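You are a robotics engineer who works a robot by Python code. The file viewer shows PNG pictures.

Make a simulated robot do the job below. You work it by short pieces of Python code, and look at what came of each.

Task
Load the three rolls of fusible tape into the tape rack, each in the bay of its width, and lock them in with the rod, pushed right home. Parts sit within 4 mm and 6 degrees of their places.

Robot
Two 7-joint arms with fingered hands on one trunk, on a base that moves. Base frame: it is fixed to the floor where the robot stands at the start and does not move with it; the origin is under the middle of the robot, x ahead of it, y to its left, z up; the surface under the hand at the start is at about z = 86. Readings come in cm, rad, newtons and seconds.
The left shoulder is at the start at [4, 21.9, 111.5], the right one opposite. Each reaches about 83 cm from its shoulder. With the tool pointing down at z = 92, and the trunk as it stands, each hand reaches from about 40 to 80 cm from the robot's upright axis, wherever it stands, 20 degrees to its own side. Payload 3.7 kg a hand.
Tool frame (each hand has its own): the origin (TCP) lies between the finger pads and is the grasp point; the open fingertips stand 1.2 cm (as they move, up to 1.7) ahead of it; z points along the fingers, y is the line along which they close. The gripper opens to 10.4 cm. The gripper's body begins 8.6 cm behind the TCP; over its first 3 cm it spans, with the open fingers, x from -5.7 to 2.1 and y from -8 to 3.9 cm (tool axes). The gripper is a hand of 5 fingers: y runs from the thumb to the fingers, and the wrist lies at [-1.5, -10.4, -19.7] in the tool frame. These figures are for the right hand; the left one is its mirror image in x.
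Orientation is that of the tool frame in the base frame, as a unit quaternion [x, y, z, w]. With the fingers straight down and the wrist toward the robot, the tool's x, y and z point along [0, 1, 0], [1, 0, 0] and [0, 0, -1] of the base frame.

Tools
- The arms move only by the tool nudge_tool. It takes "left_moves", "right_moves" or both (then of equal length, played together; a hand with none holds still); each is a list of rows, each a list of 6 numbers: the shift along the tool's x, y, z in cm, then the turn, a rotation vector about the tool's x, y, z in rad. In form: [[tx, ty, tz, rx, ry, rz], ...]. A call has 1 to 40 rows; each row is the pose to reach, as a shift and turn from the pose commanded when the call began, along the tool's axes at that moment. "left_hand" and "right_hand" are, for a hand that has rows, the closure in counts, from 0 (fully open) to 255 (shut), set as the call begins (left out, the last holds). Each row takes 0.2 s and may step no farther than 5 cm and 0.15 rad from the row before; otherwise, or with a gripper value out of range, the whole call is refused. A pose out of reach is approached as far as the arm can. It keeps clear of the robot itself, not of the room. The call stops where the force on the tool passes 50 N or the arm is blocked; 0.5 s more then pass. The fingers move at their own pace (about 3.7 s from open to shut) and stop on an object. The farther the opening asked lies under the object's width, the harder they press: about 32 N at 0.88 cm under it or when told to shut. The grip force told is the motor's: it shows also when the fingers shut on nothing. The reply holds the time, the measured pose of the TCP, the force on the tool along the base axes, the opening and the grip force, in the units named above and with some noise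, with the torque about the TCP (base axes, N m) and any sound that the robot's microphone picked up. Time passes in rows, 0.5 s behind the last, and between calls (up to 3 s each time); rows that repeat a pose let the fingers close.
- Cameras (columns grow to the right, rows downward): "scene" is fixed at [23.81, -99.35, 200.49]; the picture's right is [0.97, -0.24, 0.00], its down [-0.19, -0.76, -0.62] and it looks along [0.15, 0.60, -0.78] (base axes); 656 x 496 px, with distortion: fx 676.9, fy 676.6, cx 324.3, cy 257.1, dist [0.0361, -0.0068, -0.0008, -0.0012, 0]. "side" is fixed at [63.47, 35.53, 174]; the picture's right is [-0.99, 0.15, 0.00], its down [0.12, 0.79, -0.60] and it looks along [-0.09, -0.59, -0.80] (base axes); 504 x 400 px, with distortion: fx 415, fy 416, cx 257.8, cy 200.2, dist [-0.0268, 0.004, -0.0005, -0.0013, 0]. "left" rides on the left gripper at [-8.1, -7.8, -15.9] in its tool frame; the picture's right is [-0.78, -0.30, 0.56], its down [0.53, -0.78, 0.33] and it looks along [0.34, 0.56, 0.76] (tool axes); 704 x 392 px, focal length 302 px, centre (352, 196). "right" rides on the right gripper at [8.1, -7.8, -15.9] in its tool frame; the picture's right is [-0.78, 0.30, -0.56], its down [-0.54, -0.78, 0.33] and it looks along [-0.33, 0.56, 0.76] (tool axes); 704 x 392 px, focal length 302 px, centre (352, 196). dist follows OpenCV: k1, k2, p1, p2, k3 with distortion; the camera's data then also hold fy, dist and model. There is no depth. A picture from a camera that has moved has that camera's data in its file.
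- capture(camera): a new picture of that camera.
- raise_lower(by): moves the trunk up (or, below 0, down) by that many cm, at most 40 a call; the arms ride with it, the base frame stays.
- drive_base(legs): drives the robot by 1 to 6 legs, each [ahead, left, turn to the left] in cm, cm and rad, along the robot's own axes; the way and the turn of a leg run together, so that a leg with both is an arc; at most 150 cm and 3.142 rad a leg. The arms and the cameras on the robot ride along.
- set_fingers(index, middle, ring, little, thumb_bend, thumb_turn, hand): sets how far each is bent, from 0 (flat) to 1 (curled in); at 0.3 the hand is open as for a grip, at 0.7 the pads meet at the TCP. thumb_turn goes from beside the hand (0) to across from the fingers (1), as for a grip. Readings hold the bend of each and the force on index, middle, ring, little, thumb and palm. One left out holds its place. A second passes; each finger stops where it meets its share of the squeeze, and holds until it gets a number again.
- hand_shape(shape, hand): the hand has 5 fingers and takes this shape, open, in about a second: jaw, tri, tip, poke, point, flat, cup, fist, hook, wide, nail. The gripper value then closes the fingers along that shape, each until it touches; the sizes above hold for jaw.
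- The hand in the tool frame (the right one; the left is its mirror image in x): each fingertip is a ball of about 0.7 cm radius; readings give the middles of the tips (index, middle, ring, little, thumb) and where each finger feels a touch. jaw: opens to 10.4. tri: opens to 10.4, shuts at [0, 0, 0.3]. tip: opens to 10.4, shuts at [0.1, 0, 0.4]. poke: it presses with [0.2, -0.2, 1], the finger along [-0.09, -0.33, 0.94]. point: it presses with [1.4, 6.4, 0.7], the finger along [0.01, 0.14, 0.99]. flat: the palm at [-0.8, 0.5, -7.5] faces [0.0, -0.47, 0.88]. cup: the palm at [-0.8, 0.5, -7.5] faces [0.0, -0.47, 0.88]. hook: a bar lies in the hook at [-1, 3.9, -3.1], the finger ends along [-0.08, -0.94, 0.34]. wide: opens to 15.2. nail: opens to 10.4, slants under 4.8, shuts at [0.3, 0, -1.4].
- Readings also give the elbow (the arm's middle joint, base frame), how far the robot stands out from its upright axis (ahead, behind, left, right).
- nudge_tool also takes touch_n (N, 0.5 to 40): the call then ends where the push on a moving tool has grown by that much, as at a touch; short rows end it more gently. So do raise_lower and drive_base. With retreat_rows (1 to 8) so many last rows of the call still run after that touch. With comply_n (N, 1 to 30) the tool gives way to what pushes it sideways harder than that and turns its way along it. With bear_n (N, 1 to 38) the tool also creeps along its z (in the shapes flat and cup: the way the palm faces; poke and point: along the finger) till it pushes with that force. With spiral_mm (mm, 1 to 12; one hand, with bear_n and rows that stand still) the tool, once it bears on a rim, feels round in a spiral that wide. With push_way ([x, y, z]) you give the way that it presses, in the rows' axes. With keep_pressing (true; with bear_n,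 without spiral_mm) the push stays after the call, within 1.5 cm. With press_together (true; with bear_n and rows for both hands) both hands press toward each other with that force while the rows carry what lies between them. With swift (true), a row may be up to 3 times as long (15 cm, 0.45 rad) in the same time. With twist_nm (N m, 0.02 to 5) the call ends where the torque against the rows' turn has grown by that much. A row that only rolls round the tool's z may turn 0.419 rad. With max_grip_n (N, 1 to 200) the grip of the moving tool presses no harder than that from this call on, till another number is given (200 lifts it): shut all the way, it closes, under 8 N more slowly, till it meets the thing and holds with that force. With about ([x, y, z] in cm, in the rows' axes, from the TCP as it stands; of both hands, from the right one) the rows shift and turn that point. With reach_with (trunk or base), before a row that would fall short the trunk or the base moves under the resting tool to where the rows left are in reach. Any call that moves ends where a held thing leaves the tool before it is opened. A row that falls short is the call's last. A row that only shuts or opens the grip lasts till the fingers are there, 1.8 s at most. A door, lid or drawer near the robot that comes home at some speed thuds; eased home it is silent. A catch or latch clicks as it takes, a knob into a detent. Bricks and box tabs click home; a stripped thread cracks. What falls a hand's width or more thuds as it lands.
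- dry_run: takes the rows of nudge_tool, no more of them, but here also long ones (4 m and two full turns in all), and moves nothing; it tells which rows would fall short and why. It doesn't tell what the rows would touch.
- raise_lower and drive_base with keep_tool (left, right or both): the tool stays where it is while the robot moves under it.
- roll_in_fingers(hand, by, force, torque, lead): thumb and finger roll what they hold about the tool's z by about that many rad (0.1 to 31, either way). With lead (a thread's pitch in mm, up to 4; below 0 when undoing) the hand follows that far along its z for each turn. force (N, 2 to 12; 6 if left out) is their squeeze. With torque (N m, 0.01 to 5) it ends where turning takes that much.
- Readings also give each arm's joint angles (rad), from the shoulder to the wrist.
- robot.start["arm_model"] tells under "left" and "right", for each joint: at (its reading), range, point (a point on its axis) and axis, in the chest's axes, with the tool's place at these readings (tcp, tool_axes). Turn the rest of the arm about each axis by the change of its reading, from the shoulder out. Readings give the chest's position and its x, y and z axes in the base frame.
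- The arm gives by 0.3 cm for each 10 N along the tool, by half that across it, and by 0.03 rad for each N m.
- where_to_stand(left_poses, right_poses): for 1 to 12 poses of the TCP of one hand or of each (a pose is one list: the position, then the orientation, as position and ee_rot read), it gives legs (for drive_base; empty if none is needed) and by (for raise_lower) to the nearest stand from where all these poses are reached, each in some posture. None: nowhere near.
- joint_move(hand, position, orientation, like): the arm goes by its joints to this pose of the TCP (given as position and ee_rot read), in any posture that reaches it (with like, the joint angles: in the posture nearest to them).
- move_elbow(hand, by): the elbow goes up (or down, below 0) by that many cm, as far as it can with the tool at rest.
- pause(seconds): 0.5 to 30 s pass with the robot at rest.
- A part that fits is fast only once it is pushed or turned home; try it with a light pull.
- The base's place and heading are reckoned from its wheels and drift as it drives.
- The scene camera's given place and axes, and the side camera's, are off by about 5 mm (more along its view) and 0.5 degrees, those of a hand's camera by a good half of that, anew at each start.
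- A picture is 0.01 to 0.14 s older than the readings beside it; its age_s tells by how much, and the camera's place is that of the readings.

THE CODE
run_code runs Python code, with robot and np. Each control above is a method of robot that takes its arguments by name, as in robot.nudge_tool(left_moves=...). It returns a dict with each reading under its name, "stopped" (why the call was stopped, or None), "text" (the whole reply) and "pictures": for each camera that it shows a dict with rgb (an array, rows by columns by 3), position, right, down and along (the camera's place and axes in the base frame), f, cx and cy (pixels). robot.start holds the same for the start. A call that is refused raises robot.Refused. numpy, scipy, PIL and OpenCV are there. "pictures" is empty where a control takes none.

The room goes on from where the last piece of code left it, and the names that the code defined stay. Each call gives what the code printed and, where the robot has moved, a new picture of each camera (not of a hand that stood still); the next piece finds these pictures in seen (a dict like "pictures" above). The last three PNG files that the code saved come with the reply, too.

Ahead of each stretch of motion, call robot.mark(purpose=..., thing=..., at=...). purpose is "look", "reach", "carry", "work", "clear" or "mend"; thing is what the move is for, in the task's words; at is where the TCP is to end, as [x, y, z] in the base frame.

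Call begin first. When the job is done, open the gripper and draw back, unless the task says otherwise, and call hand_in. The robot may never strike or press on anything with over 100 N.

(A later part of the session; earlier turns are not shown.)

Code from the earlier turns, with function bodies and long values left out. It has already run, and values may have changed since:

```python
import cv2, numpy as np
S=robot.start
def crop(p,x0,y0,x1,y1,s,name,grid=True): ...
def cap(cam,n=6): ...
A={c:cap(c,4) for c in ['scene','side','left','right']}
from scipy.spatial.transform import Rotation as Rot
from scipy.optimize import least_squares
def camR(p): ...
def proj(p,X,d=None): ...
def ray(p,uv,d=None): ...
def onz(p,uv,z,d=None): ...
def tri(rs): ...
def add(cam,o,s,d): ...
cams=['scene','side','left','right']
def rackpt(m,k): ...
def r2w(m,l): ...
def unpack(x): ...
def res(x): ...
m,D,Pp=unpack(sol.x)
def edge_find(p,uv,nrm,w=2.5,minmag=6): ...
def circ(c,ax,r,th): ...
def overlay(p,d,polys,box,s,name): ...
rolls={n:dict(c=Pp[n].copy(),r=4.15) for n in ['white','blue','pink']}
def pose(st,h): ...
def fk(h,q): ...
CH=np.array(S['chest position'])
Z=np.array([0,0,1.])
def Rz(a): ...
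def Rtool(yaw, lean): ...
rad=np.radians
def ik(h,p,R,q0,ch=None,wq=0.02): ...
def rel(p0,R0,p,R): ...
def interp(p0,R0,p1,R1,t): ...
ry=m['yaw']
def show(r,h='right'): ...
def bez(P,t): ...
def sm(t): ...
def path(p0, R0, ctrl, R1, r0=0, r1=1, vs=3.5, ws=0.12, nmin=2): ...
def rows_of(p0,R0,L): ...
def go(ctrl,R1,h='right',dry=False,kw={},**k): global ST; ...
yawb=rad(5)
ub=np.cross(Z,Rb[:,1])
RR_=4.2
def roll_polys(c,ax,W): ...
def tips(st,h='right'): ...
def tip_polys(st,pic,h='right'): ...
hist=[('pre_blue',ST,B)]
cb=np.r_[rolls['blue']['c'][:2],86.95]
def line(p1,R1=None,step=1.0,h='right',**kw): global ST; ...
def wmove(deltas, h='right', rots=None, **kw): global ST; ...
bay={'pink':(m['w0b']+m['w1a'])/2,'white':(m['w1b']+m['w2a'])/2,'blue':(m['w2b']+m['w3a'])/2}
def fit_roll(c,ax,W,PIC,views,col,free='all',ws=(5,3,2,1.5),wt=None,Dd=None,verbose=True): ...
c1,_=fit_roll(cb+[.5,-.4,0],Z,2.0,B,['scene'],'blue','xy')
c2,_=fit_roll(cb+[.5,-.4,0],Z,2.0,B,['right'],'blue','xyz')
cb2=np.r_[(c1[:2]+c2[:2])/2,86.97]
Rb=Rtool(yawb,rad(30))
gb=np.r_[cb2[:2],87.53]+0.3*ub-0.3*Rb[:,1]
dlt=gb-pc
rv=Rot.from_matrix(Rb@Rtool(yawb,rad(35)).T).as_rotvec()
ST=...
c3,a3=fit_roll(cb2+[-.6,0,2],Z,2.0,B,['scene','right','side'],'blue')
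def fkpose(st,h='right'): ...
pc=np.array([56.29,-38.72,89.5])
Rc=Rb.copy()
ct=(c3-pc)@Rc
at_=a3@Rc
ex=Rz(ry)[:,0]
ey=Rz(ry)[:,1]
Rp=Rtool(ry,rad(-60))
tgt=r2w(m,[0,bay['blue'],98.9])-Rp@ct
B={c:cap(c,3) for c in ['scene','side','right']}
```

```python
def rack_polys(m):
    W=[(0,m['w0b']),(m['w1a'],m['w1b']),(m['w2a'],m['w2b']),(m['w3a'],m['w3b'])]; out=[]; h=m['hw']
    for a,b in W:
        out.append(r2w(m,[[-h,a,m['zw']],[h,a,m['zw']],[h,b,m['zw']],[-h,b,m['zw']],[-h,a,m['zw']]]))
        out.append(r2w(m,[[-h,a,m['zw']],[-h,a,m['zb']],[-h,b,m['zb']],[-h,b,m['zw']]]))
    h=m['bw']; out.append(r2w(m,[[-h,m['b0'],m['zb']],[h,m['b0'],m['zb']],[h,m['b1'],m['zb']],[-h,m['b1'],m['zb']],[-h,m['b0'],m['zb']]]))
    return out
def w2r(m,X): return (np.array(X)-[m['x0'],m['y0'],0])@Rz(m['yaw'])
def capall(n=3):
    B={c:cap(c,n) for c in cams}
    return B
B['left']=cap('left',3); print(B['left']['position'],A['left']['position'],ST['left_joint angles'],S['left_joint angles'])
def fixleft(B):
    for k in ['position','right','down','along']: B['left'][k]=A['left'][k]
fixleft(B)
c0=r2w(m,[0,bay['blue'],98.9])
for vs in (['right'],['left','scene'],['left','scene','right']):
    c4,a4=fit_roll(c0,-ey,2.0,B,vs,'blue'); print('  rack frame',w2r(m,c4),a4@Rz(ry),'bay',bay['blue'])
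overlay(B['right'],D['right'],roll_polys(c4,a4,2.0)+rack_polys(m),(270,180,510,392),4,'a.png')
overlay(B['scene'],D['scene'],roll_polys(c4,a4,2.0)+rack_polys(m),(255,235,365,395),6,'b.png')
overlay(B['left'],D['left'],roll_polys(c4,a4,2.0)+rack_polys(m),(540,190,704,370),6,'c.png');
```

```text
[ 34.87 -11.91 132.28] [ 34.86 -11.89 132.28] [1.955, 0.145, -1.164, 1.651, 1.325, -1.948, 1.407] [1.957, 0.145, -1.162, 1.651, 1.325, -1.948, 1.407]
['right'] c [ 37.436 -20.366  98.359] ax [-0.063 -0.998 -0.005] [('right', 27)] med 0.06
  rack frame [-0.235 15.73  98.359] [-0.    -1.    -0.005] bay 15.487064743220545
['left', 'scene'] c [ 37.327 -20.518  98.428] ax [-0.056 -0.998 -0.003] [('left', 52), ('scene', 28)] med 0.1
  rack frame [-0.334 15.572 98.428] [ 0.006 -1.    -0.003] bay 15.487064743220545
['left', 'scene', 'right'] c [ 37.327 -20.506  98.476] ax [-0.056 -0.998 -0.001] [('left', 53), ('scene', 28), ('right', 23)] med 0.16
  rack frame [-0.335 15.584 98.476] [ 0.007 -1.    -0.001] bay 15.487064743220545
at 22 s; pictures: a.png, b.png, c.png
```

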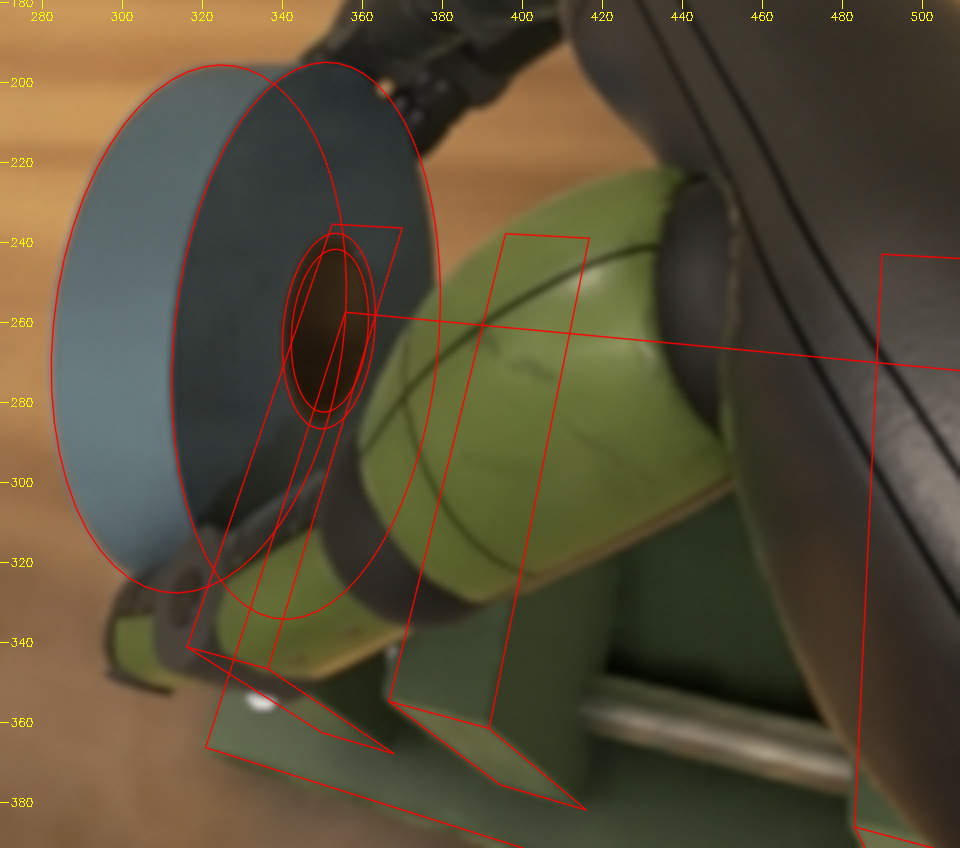

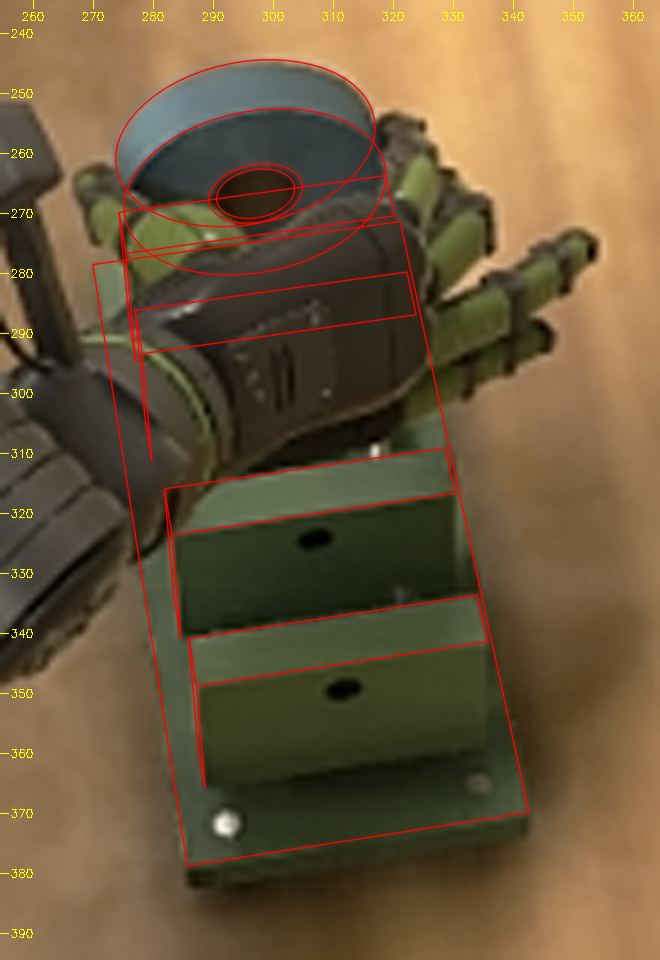

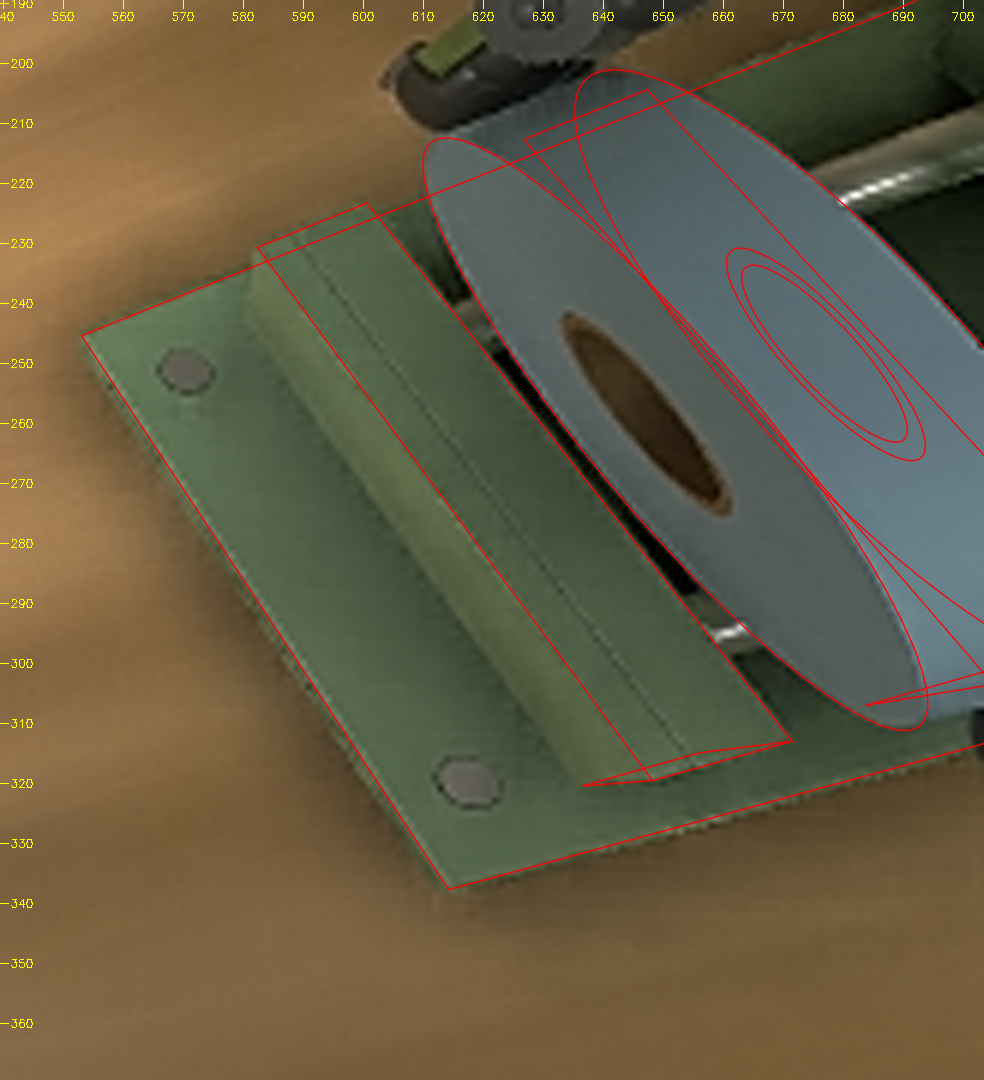

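```python
sh=0.33*ex-0.11*ey
wmove([sh*0.7-0.2*Z,sh-0.45*Z]+[sh-z*Z for z in (0.8,1.2,1.7,2.25,2.8)],touch_n=2)
B=capall(); fixleft(B)
c4,a4=fit_roll(c4+sh-2.8*Z,-ey,2.0,B,['left','scene','right'],'blue',ws=(3,2,1.5)); print('  rack frame',w2r(m,c4),a4@Rz(ry),'bay',bay['blue'])
overlay(B['right'],D['right'],roll_polys(c4,a4,2.0),(270,180,510,392),4,'a.png')
overlay(B['scene'],D['scene'],roll_polys(c4,a4,2.0),(255,235,365,395),6,'b.png')
overlay(B['left'],D['left'],roll_polys(c4,a4,2.0),(540,190,704,370),6,'c.png');
print(w2r(m,tips(ST)))
```

```text
stopped: None t 23.6
  right_position [38.37, -21.36, 95.8]
  right_ee_rot [0.633, 0.593, 0.364, -0.34]
  right_wrist_force [-0.1, -0.2, -0.5]
  right_moment [0.0, -0.02, 0.0]
  right_gripper_width 8.01
  right_finger_force 3.8
  right_shape fingers
  right_bend [0.43, 0.45, 0.05, 0.02, 0.35, 0.96]
  right_finger forces [2.1, 2.5, 0.0, 0.0, 4.5, 0.0]
  right_fingertips [[0.6, 4.0, 0.6], [-1.12, 4.0, 0.46], [-3.21, 9.17, -1.79], [-5.25, 7.44, -3.4], [0.34, -5.53, 0.32]]
  right_touch [[0.59, 3.46, 0.62], [-1.0, 3.4, 0.35], None, None, [0.26, -4.79, -0.32]]
  right_joint angles [-0.536, 1.265, 0.417, 2.293, -1.456, 0.529, -2.351]
  right_elbow [1.39, -52.33, 103.23]
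  right joints allow a turn about the tool's z of [6.283, -0.349]
  trunk travel left (down, up) [-35.2, 11.9]
  robot x, y, heading [-0.04, 0.12, 0.003]
  chest position [0.08, -0.24, 111.47]
['left', 'scene', 'right'] c [ 37.902 -20.73   95.465] ax [-0.05  -0.999  0.016] [('left', 47), ('scene', 27), ('right', 20)] med 0.3
  rack frame [ 0.252 15.396 95.465] [ 0.012 -1.     0.016] bay 15.487064743220545
[[ 4.762 15.604 96.021]
 [ 4.76  14.616 94.606]
 [ 9.921 11.603 93.941]
 [ 8.185  9.19  92.989]
 [-4.769 15.262 95.925]]
at 24 s; pictures: scene, right, side, a.png, b.png, c.png
```

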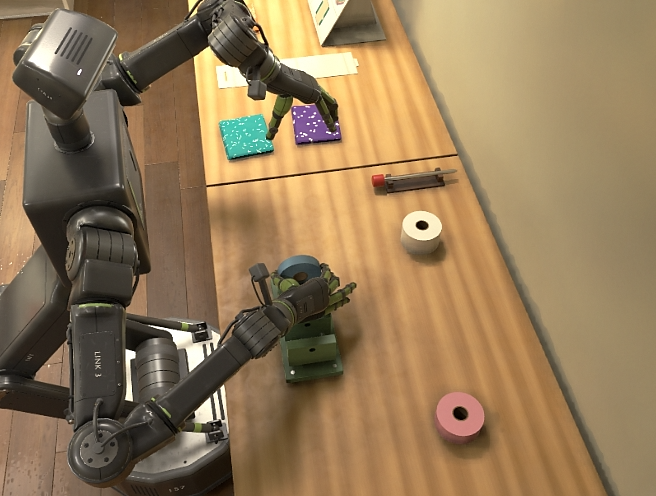

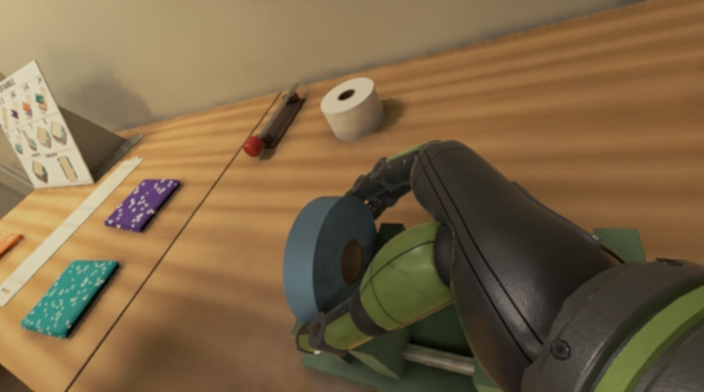

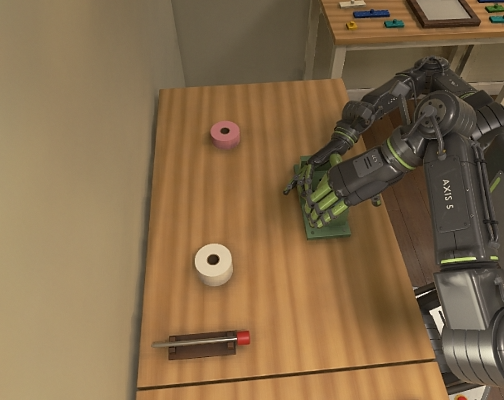

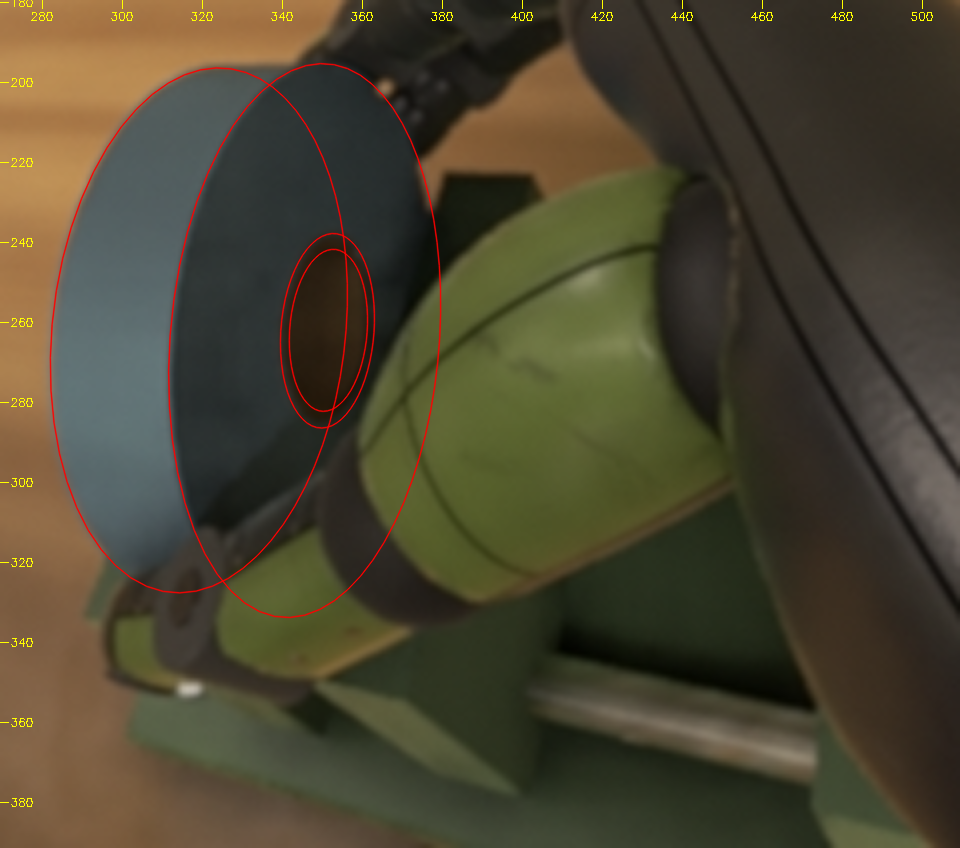

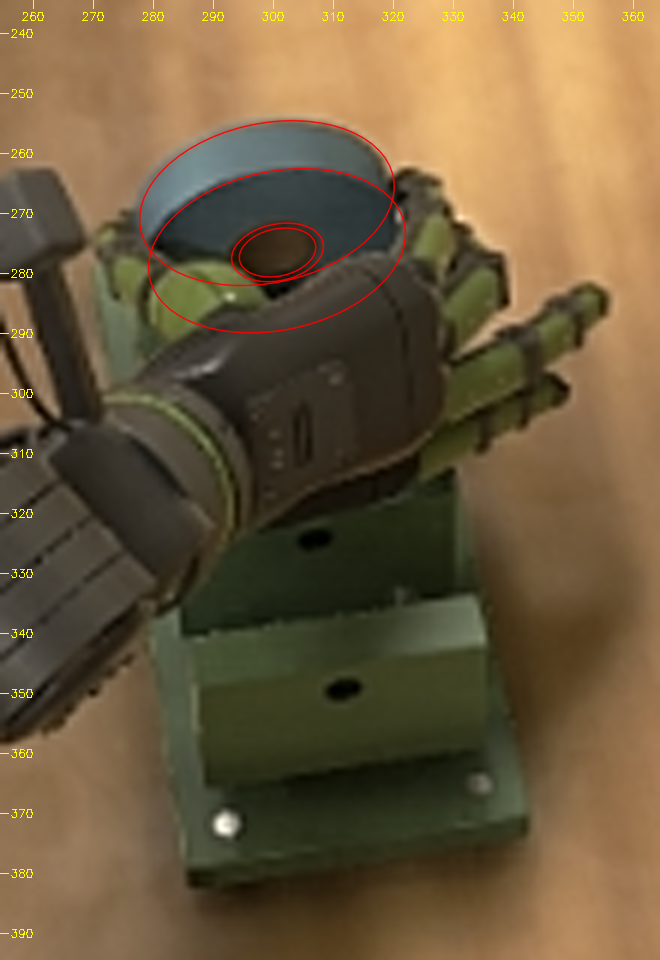

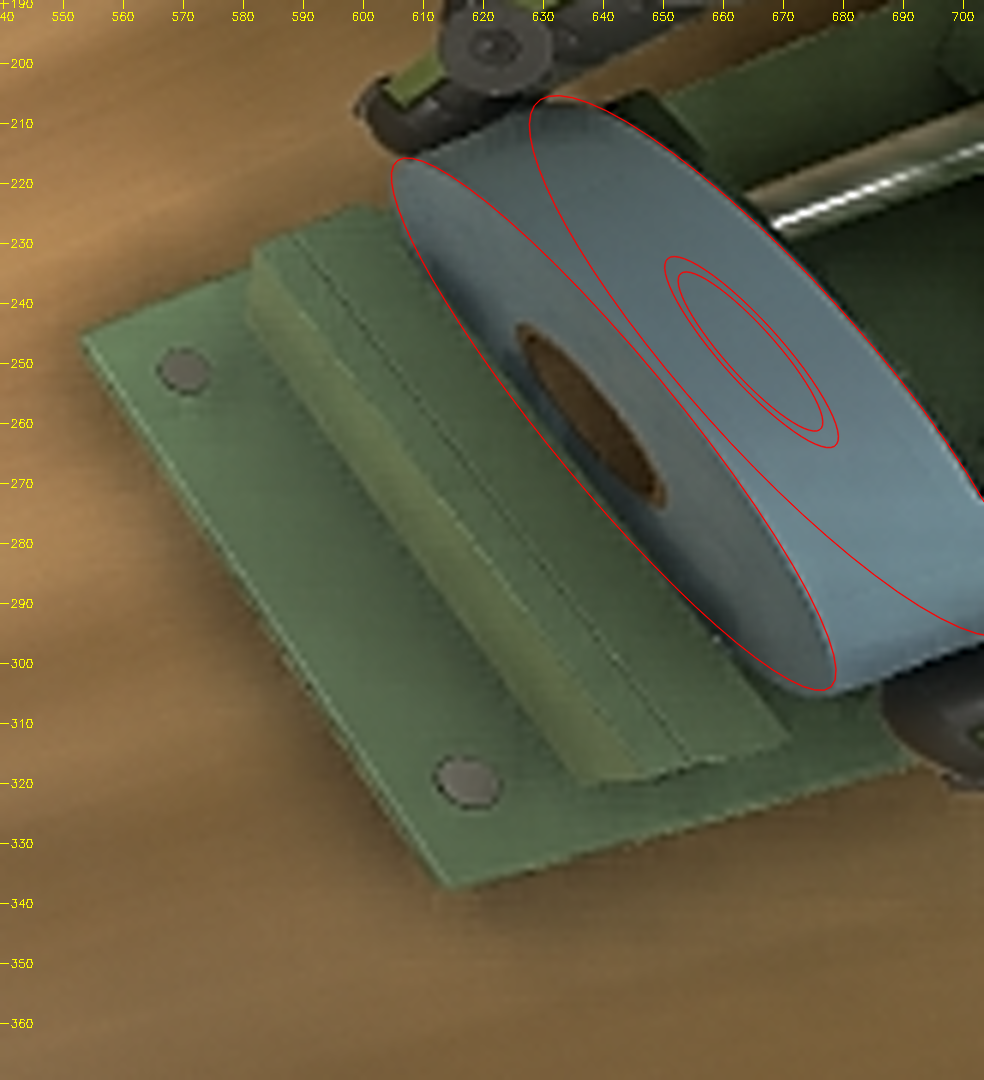

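```python
ST=robot.set_fingers(hand='right',middle=0.28); show(ST)
if ST['right_finger forces'][0]>1.0:
    ts=np.linspace(0,1,11)[1:]
    wmove([-2.7*Z*t**1.3+(0.1*ey-0.2*ex)*t for t in ts],rots=[-rad(35)*ex*min(1,t*1.15) for t in ts],about=[0.45,0,0.4],touch_n=3.5)
B=capall(); fixleft(B)
c4,a4=fit_roll(c4-2.7*Z,-ey,2.0,B,['left','scene','right'],'blue',ws=(4,3,2,1.5)); print('  rack frame',w2r(m,c4),a4@Rz(ry),'bay',bay['blue'])
overlay(B['right'],D['right'],[],(270,160,510,392),4,'a.png')
overlay(B['scene'],D['scene'],[],(255,235,365,395),6,'b.png')
overlay(B['left'],D['left'],roll_polys(c4,a4,2.0)[:2],(540,190,704,370),6,'c.png');
print(w2r(m,tips(ST)))
```

```text
stopped: None t 24.6
  right_position [38.36, -21.36, 95.8]
  right_ee_rot [0.633, 0.593, 0.364, -0.34]
  right_wrist_force [0.4, 0.4, -0.2]
  right_mean force [-0.13, -0.02, -0.55]
  right_moment [-0.02, 0.01, 0.02]
  right_gripper_width 8.02
  right_finger_force 3.0
  right_shape fingers
  right_bend [0.43, 0.32, 0.05, 0.02, 0.34, 0.96]
  right_finger forces [3.0, 0.0, 0.1, 0.1, 3.2, 0.0]
  right_fingertips [[0.69, 4.13, 0.63], [-1.1, 5.66, 0.42], [-3.21, 9.17, -1.79], [-5.25, 7.44, -3.4], [0.28, -5.47, 0.27]]
  right_touch [[0.68, 3.65, 0.54], None, None, None, [0.22, -4.7, -0.16]]
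  right_joint angles [-0.536, 1.265, 0.417, 2.293, -1.456, 0.529, -2.351]
  right_elbow [1.39, -52.33, 103.23]
  trunk travel left (down, up) [-35.2, 11.9]
  robot x, y, heading [-0.04, 0.12, 0.003]
  chest position [0.08, -0.24, 111.47]
stopped: None t 27.0
  right_position [38.12, -21.19, 93.7]
  right_ee_rot [0.711, 0.669, 0.159, -0.15]
  right_wrist_force [1.4, -0.7, -0.7]
  right_moment [0.0, 0.01, 0.02]
  right_gripper_width 7.97
  right_finger_force 2.1
  right_shape fingers
  right_bend [0.43, 0.32, 0.05, 0.02, 0.33, 0.96]
  right_finger forces [2.9, 0.0, 0.0, 0.1, 2.8, 0.1]
  right_fingertips [[0.69, 4.13, 0.63], [-1.1, 5.75, 0.38], [-3.21, 9.17, -1.79], [-5.25, 7.44, -3.4], [0.32, -5.33, 0.29]]
  right_touch [[0.75, 3.68, 0.62], None, None, None, [0.37, -4.77, 0.18]]
  right_joint angles [-0.599, 1.759, 0.51, 2.454, -2.072, 0.771, -1.688]
  right_elbow [9.2, -53.09, 116.51]
  right joints allow a turn about the tool's z of [6.283, -0.349]
  trunk travel left (down, up) [-35.2, 11.9]
  robot x, y, heading [-0.04, 0.12, 0.003]
  chest position [0.11, -0.24, 111.43]
['left', 'scene', 'right'] c [ 37.59  -20.851  92.78 ] ax [-0.052 -0.99   0.129] [('left', 54), ('right', 23)] med 0.44
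  rack frame [-0.051 15.256 92.78 ] [ 0.01  -0.992  0.129] bay 15.487064743220545
[[ 4.627 15.851 93.422]
 [ 6.25  14.129 92.884]
 [ 9.676 11.302 93.945]
 [ 7.952  8.767 94.532]
 [-4.832 15.353 93.577]]
at 27 s; pictures: scene, right, side, a.png, b.png, c.png
```

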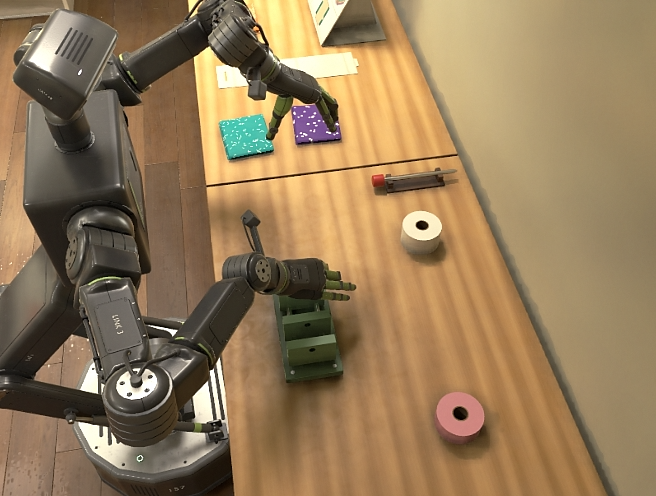

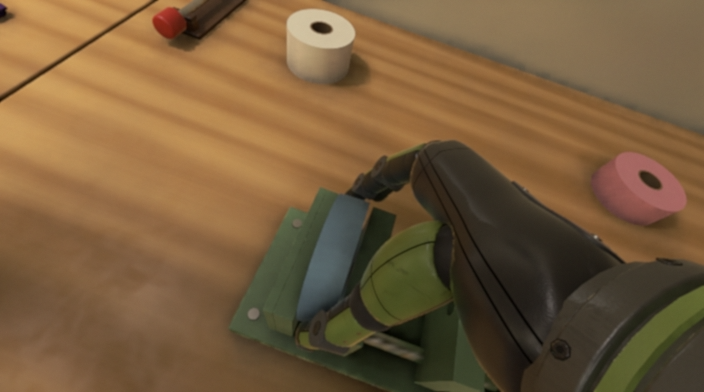

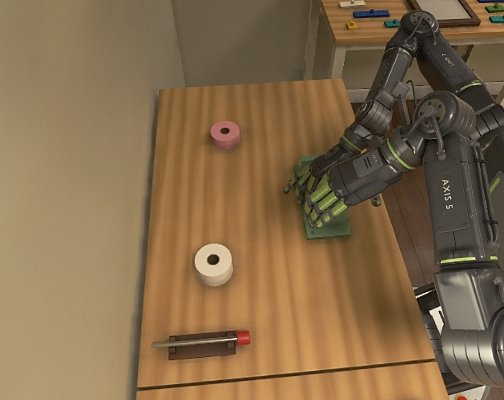

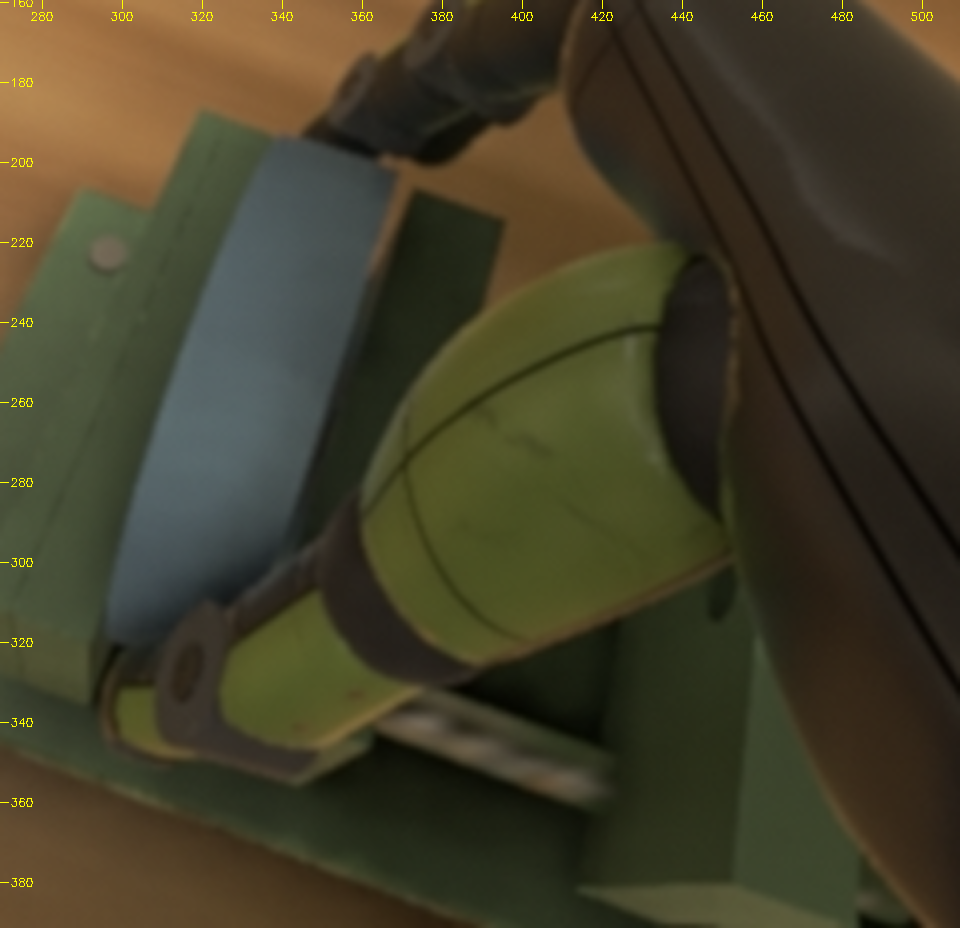

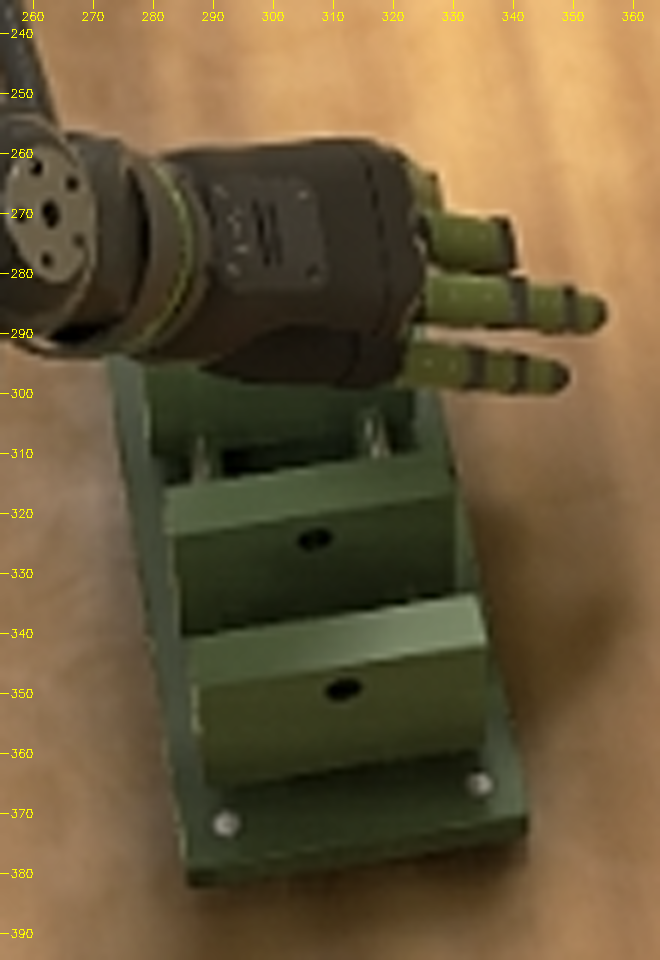

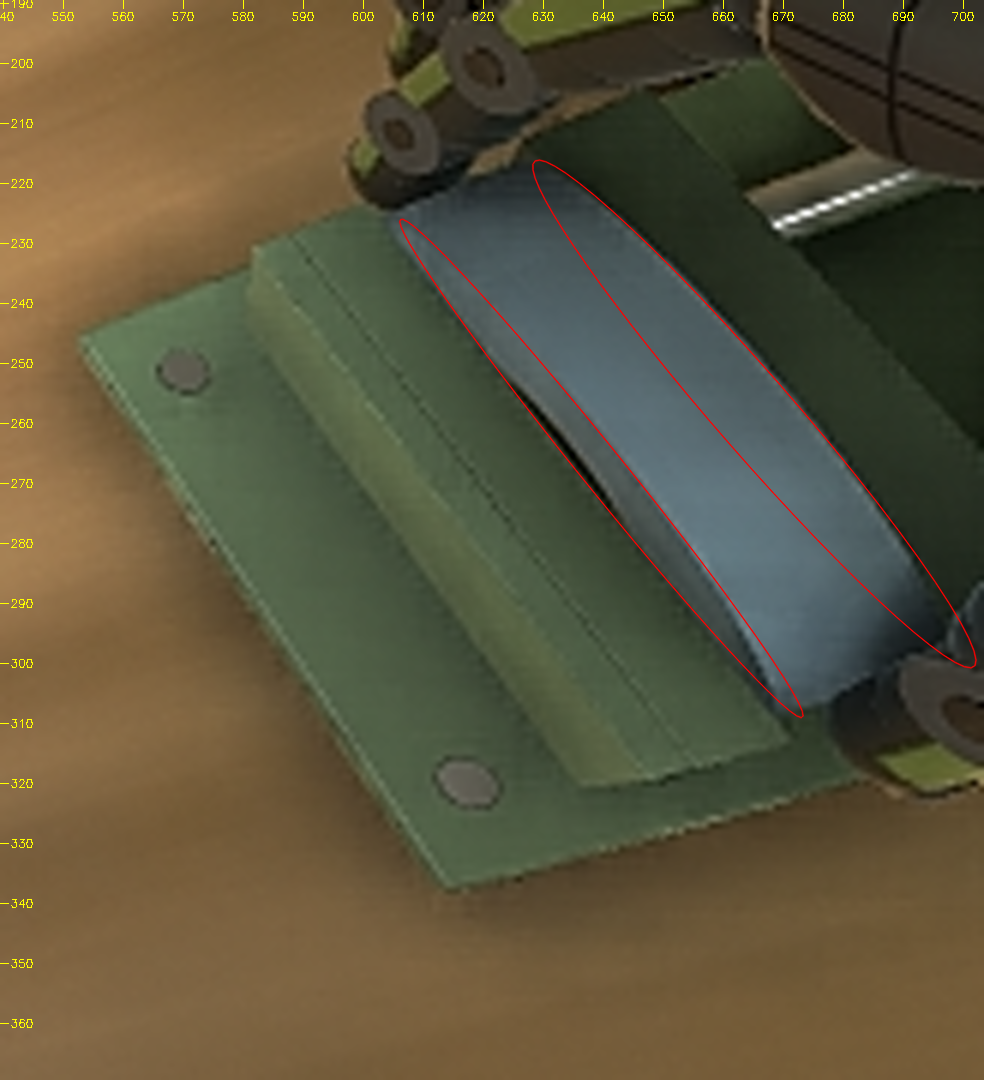

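```python
wmove([[0,0,-.25],[0,0,-.5]],touch_n=2.5)
robot.mark(purpose='clear',thing='blue (narrow) roll of fusible tape',at=[38.2,-21.5,100.0])
ST=robot.set_fingers(hand='right',index=0.27,middle=0.27,thumb_bend=0.26); show(ST)
yaww=rad(62); Rw=Rtool(yaww,rad(48)); uw=np.cross(Z,Rw[:,1])
gw=np.r_[rolls['white']['c'][:2],86+2.4]+0.4*uw+0.2*Rw[:,1]
p0,R0=pose(ST,'right')
pre=gw+5.5*Z+1.5*uw
ctrl=[p0+[0,-2,14],pre+[-8,-3,8],pre]
L=go(ctrl,Rw,r0=0.15,r1=0.95,dry=True)
T=np.array(ST['right_fingertips'])
for p,R in L: print(p,'low tip',(T@R.T+p)[:,2].min().round(1),'thumb',w2r(m,T[4]@R.T+p),'cam',p+R@[8.6,-8.5,-17],'wrist',p+R@[-1.5,-10.4,-19.7])
```

```text
stopped: None t 27.7
  right_position [38.21, -21.21, 92.95]
  right_ee_rot [0.711, 0.669, 0.159, -0.15]
  right_wrist_force [-0.8, -1.2, -0.7]
  right_moment [0.01, 0.0, -0.02]
  right_gripper_width 7.97
  right_finger_force 3.0
  right_shape fingers
  right_bend [0.43, 0.32, 0.05, 0.02, 0.33, 0.96]
  right_finger forces [2.8, 0.0, 0.0, 0.0, 3.1, 0.0]
  right_fingertips [[0.69, 4.13, 0.63], [-1.1, 5.75, 0.38], [-3.21, 9.17, -1.79], [-5.25, 7.44, -3.4], [0.32, -5.33, 0.29]]
  right_touch [[0.62, 3.61, 0.6], None, None, None, [0.27, -4.69, -0.02]]
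  right_joint angles [-0.616, 1.763, 0.503, 2.452, -2.101, 0.757, -1.672]
  right_elbow [9.43, -53.36, 116.18]
  right joints allow a turn about the tool's z of [6.283, -0.349]
  trunk travel left (down, up) [-35.2, 11.9]
  robot x, y, heading [-0.04, 0.12, 0.003]
  chest position [0.11, -0.24, 111.43]
stopped: None t 29.0
  right_position [38.25, -21.16, 92.93]
  right_ee_rot [0.711, 0.669, 0.159, -0.15]
  right_wrist_force [-0.7, 0.2, -0.3]
  right_mean force [-0.05, -0.19, -0.08]
  right_moment [0.04, -0.03, 0.0]
  right_gripper_width 10.26
  right_finger_force 0.2
  right_shape fingers
  right_bend [0.34, 0.27, 0.05, 0.0, 0.12, 1.0]
  right_finger forces [0.0, 0.0, 0.1, 0.1, 0.0, 0.0]
  right_fingertips [[0.58, 5.54, 0.32], [-0.99, 6.46, 0.3], [-3.21, 9.17, -1.79], [-5.39, 7.65, -3.66], [0.03, -6.21, -0.03]]
  right_joint angles [-0.618, 1.766, 0.504, 2.45, -2.101, 0.754, -1.669]
  right_elbow [9.66, -52.67, 116.12]
  trunk travel left (down, up) [-35.2, 11.9]
  robot x, y, heading [-0.04, 0.12, 0.003]
  chest position [0.11, -0.22, 111.43]
19 rows; right hand would fall short: row 17, 18, 19 (row 17: joint 1, 2 at its end (1 is at the shoulder); short by 2.7 cm and 0.105 rad; another posture of the arm reaches the last pose; with reach_with the robot looks for a place from which the rows are in reach)
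right fingertips at the last pose, as now bent (base frame): [[67.5, -5.0, 93.4], [68.9, -4.7, 94.7], [70.1, -2.1, 97.6], [69.5, -3.5, 100.6], [62.1, -15.3, 94.0]]
[ 38.265 -21.247  93.594] low tip 92.9 thumb [-5.563 14.904 93.638] cam [ 29.823 -20.204 112.643] wrist [ 27.301 -30.356 110.78 ]
[ 38.513 -21.405  95.58 ] low tip 94.9 thumb [-5.305 14.763 95.624] cam [ 30.072 -20.361 114.629] wrist [ 27.55  -30.513 112.765]
[ 39.786 -21.191  98.568] low tip 98.0 thumb [-4.048 14.962 98.542] cam [ 31.133 -19.932 117.509] wrist [ 28.784 -30.154 115.806]
[ 41.335 -20.644 100.125] low tip 99.8 thumb [-2.507 15.172 99.81 ] cam [ 31.718 -18.489 118.512] wrist [ 30.129 -28.952 117.558]
[ 42.839 -20.026 100.96 ] low tip 100.4 thumb [ -0.972  15.433 100.394] cam [ 32.228 -17.091 118.681] wrist [ 31.377 -27.682 118.525]
[ 44.333 -19.37  101.435] low tip 100.7 thumb [  0.594  15.72  100.657] cam [ 32.713 -15.782 118.385] wrist [ 32.567 -26.385 119.066]
[ 45.829 -18.688 101.673] low tip 100.7 thumb [  2.202  16.027 100.727] cam [ 33.198 -14.581 117.76 ] wrist [ 33.716 -25.081 119.305]
[ 47.337 -17.985 101.733] low tip 100.7 thumb [  3.857  16.356 100.665] cam [ 33.705 -13.5   116.874] wrist [ 34.836 -23.783 119.3  ]
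[ 48.861 -17.263 101.647] low tip 100.5 thumb [  5.565  16.712 100.503] cam [ 34.252 -12.547 115.773] wrist [ 35.938 -22.502 119.083]
[ 50.408 -16.523 101.432] low tip 100.3 thumb [  7.328  17.1   100.261] cam [ 34.859 -11.726 114.486] wrist [ 37.033 -21.246 118.674]
[ 51.985 -15.766 101.096] low tip 99.9 thumb [ 9.15  17.526 99.946] cam [ 35.545 -11.037 113.037] wrist [ 38.136 -20.022 118.084]
[ 53.601 -14.989 100.641] low tip 99.6 thumb [11.034 17.998 99.559] cam [ 36.331 -10.479 111.44 ] wrist [ 39.26  -18.834 117.316]
[ 55.267 -14.19  100.059] low tip 99.1 thumb [12.99  18.524 99.093] cam [ 37.239 -10.046 109.704] wrist [ 40.424 -17.686 116.368]
[ 57.002 -13.365  99.332] low tip 98.5 thumb [15.03  19.117 98.528] cam [ 38.298  -9.728 107.827] wrist [ 41.654 -16.576 115.226]
[ 58.837 -12.504  98.425] low tip 97.8 thumb [17.18  19.79  97.825] cam [ 39.549  -9.509 105.787] wrist [ 42.987 -15.5   113.861]
[ 60.836 -11.588  97.257] low tip 96.9 thumb [19.497 20.572 96.903] cam [ 41.061  -9.363 103.519] wrist [ 44.493 -14.442 112.198]
[ 63.165 -10.569  95.603] low tip 95.0 thumb [22.138 21.524 95.531] cam [ 43.011  -9.225 100.819] wrist [ 46.348 -13.355 110.023]
[64.621 -9.977 94.35 ] low tip 93.7 thumb [23.64  22.165 94.347] cam [44.394 -8.85  99.334] wrist [ 47.698 -12.758 108.646]
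[65.085 -9.8   93.9  ] low tip 93.3 thumb [24.092 22.371 93.898] cam [44.859 -8.672 98.884] wrist [ 48.162 -12.58  108.197]
at 29 s; pictures: scene, right, side
```

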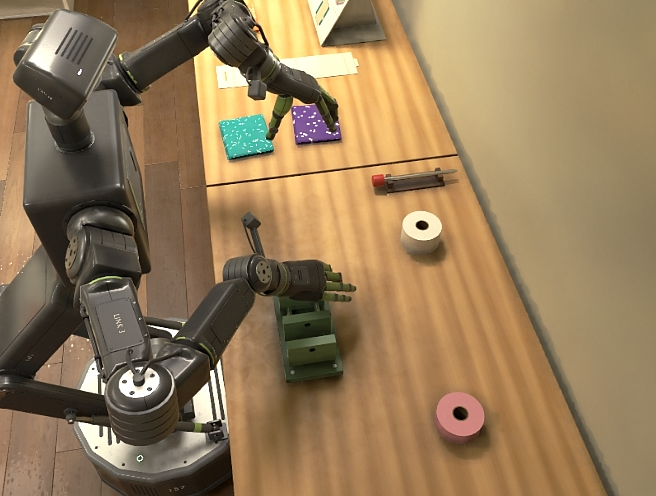

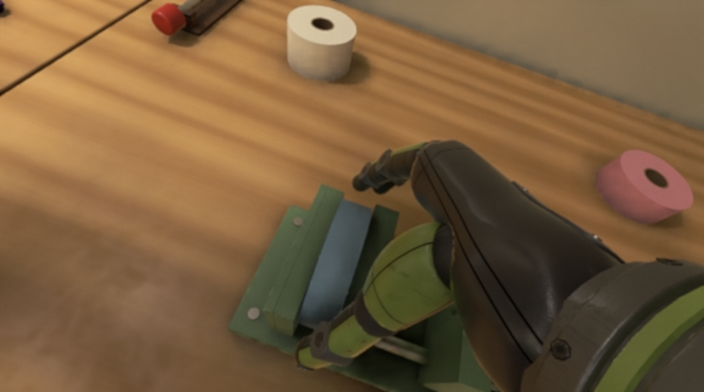

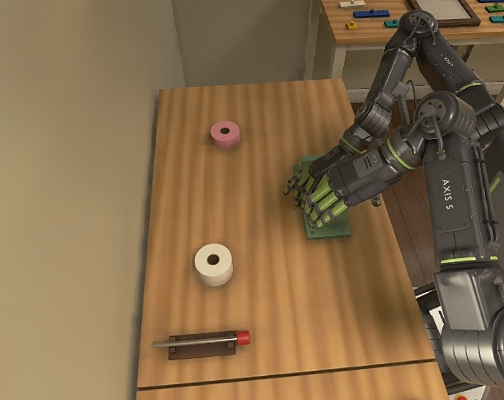

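```python
p0,R0=pose(ST,'right')
for yw in (75,85,95,105,115):
  for ln in (48,):
    Rw=Rtool(rad(yw),rad(ln)); uw=np.cross(Z,Rw[:,1])
    gw=np.r_[rolls['white']['c'][:2],86+2.4]+0.4*uw+0.2*Rw[:,1]; pre=gw+5.5*Z+1.5*uw
    L=path(p0,R0,[p0+[0,-2,14],pre+[-8,-5,8],pre],Rw,r0=.15,r1=.95)+[interp(pre,Rw,gw,Rw,t) for t in (.3,.6,1)]
    print(yw,ln,len(L),gw+Rw@[-1.5,-10.4,-19.7],robot.dry_run(right_moves=rows_of(p0,R0,L))['text'].split('\n')[0])
pl,Rl=pose(ST,'left')
for yw in (-40,-60,-80):
    Rw=Rtool(rad(yw),rad(-48)); uw=-np.cross(Z,Rw[:,1])
    gw=np.r_[rolls['white']['c'][:2],86+2.4]+0.4*uw
    L=[(gw+5*Z,Rw),(gw,Rw),(gw+5*Z,Rw),(r2w(m,[0,10,101]),Rtool(ry,rad(42))),(r2w(m,[0,10,92.5]),Rtool(ry,rad(42)))]
    print('left',yw,robot.dry_run(left_moves=rows_of(pl,Rl,L))['text'].split('\n')[0])
```

```text
75 48 23 [ 50.47  -17.088 102.697] right hand would fall short: row 19, 20, 21, 22, 23 (row 19: joint 1, 2 at its end (1 is at the shoulder); short by 1.4 cm and 0.017 rad; another posture of the arm reaches the last pose; with reach_with the robot looks for a place from which the rows are in reach)
85 48 24 [ 51.797 -19.806 102.697] right hand would fall short: row 19, 20, 21, 22, 23, 24 (row 19: joint 2, 7 at its end (1 is at the shoulder); short by 1.0 cm and 0.035 rad; another posture of the arm reaches the last pose; with reach_with the robot looks for a place from which the rows are in reach)
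95 48 25 [ 53.575 -22.253 102.697] right hand would fall short: row 20, 21, 22, 23, 24, 25 (row 20: joint 2, 5 at its end (1 is at the shoulder); short by 1.0 cm and 0.035 rad; another posture of the arm reaches the last pose; with reach_with the robot looks for a place from which the rows are in reach)
105 48 26 [ 55.75  -24.354 102.697] right hand would fall short: row 21, 22, 23, 24, 25, 26 (row 21: joint 2, 5 at its end (1 is at the shoulder); short by 0.9 cm and 0.035 rad; another posture of the arm reaches the last pose; with reach_with the robot looks for a place from which the rows are in reach)
115 48 27 [ 58.258 -26.045 102.697] right hand would fall short: row 22, 23, 24, 25, 26, 27 (row 22: joint 2, 5 at its end (1 is at the shoulder); short by 1.4 cm and 0.052 rad; another posture of the arm reaches the last pose; with reach_with the robot looks for a place from which the rows are in reach)
left -40 every row is in reach
left -60 every row is in reach
left -80 every row is in reach
at 29 s; pictures: scene, side
```

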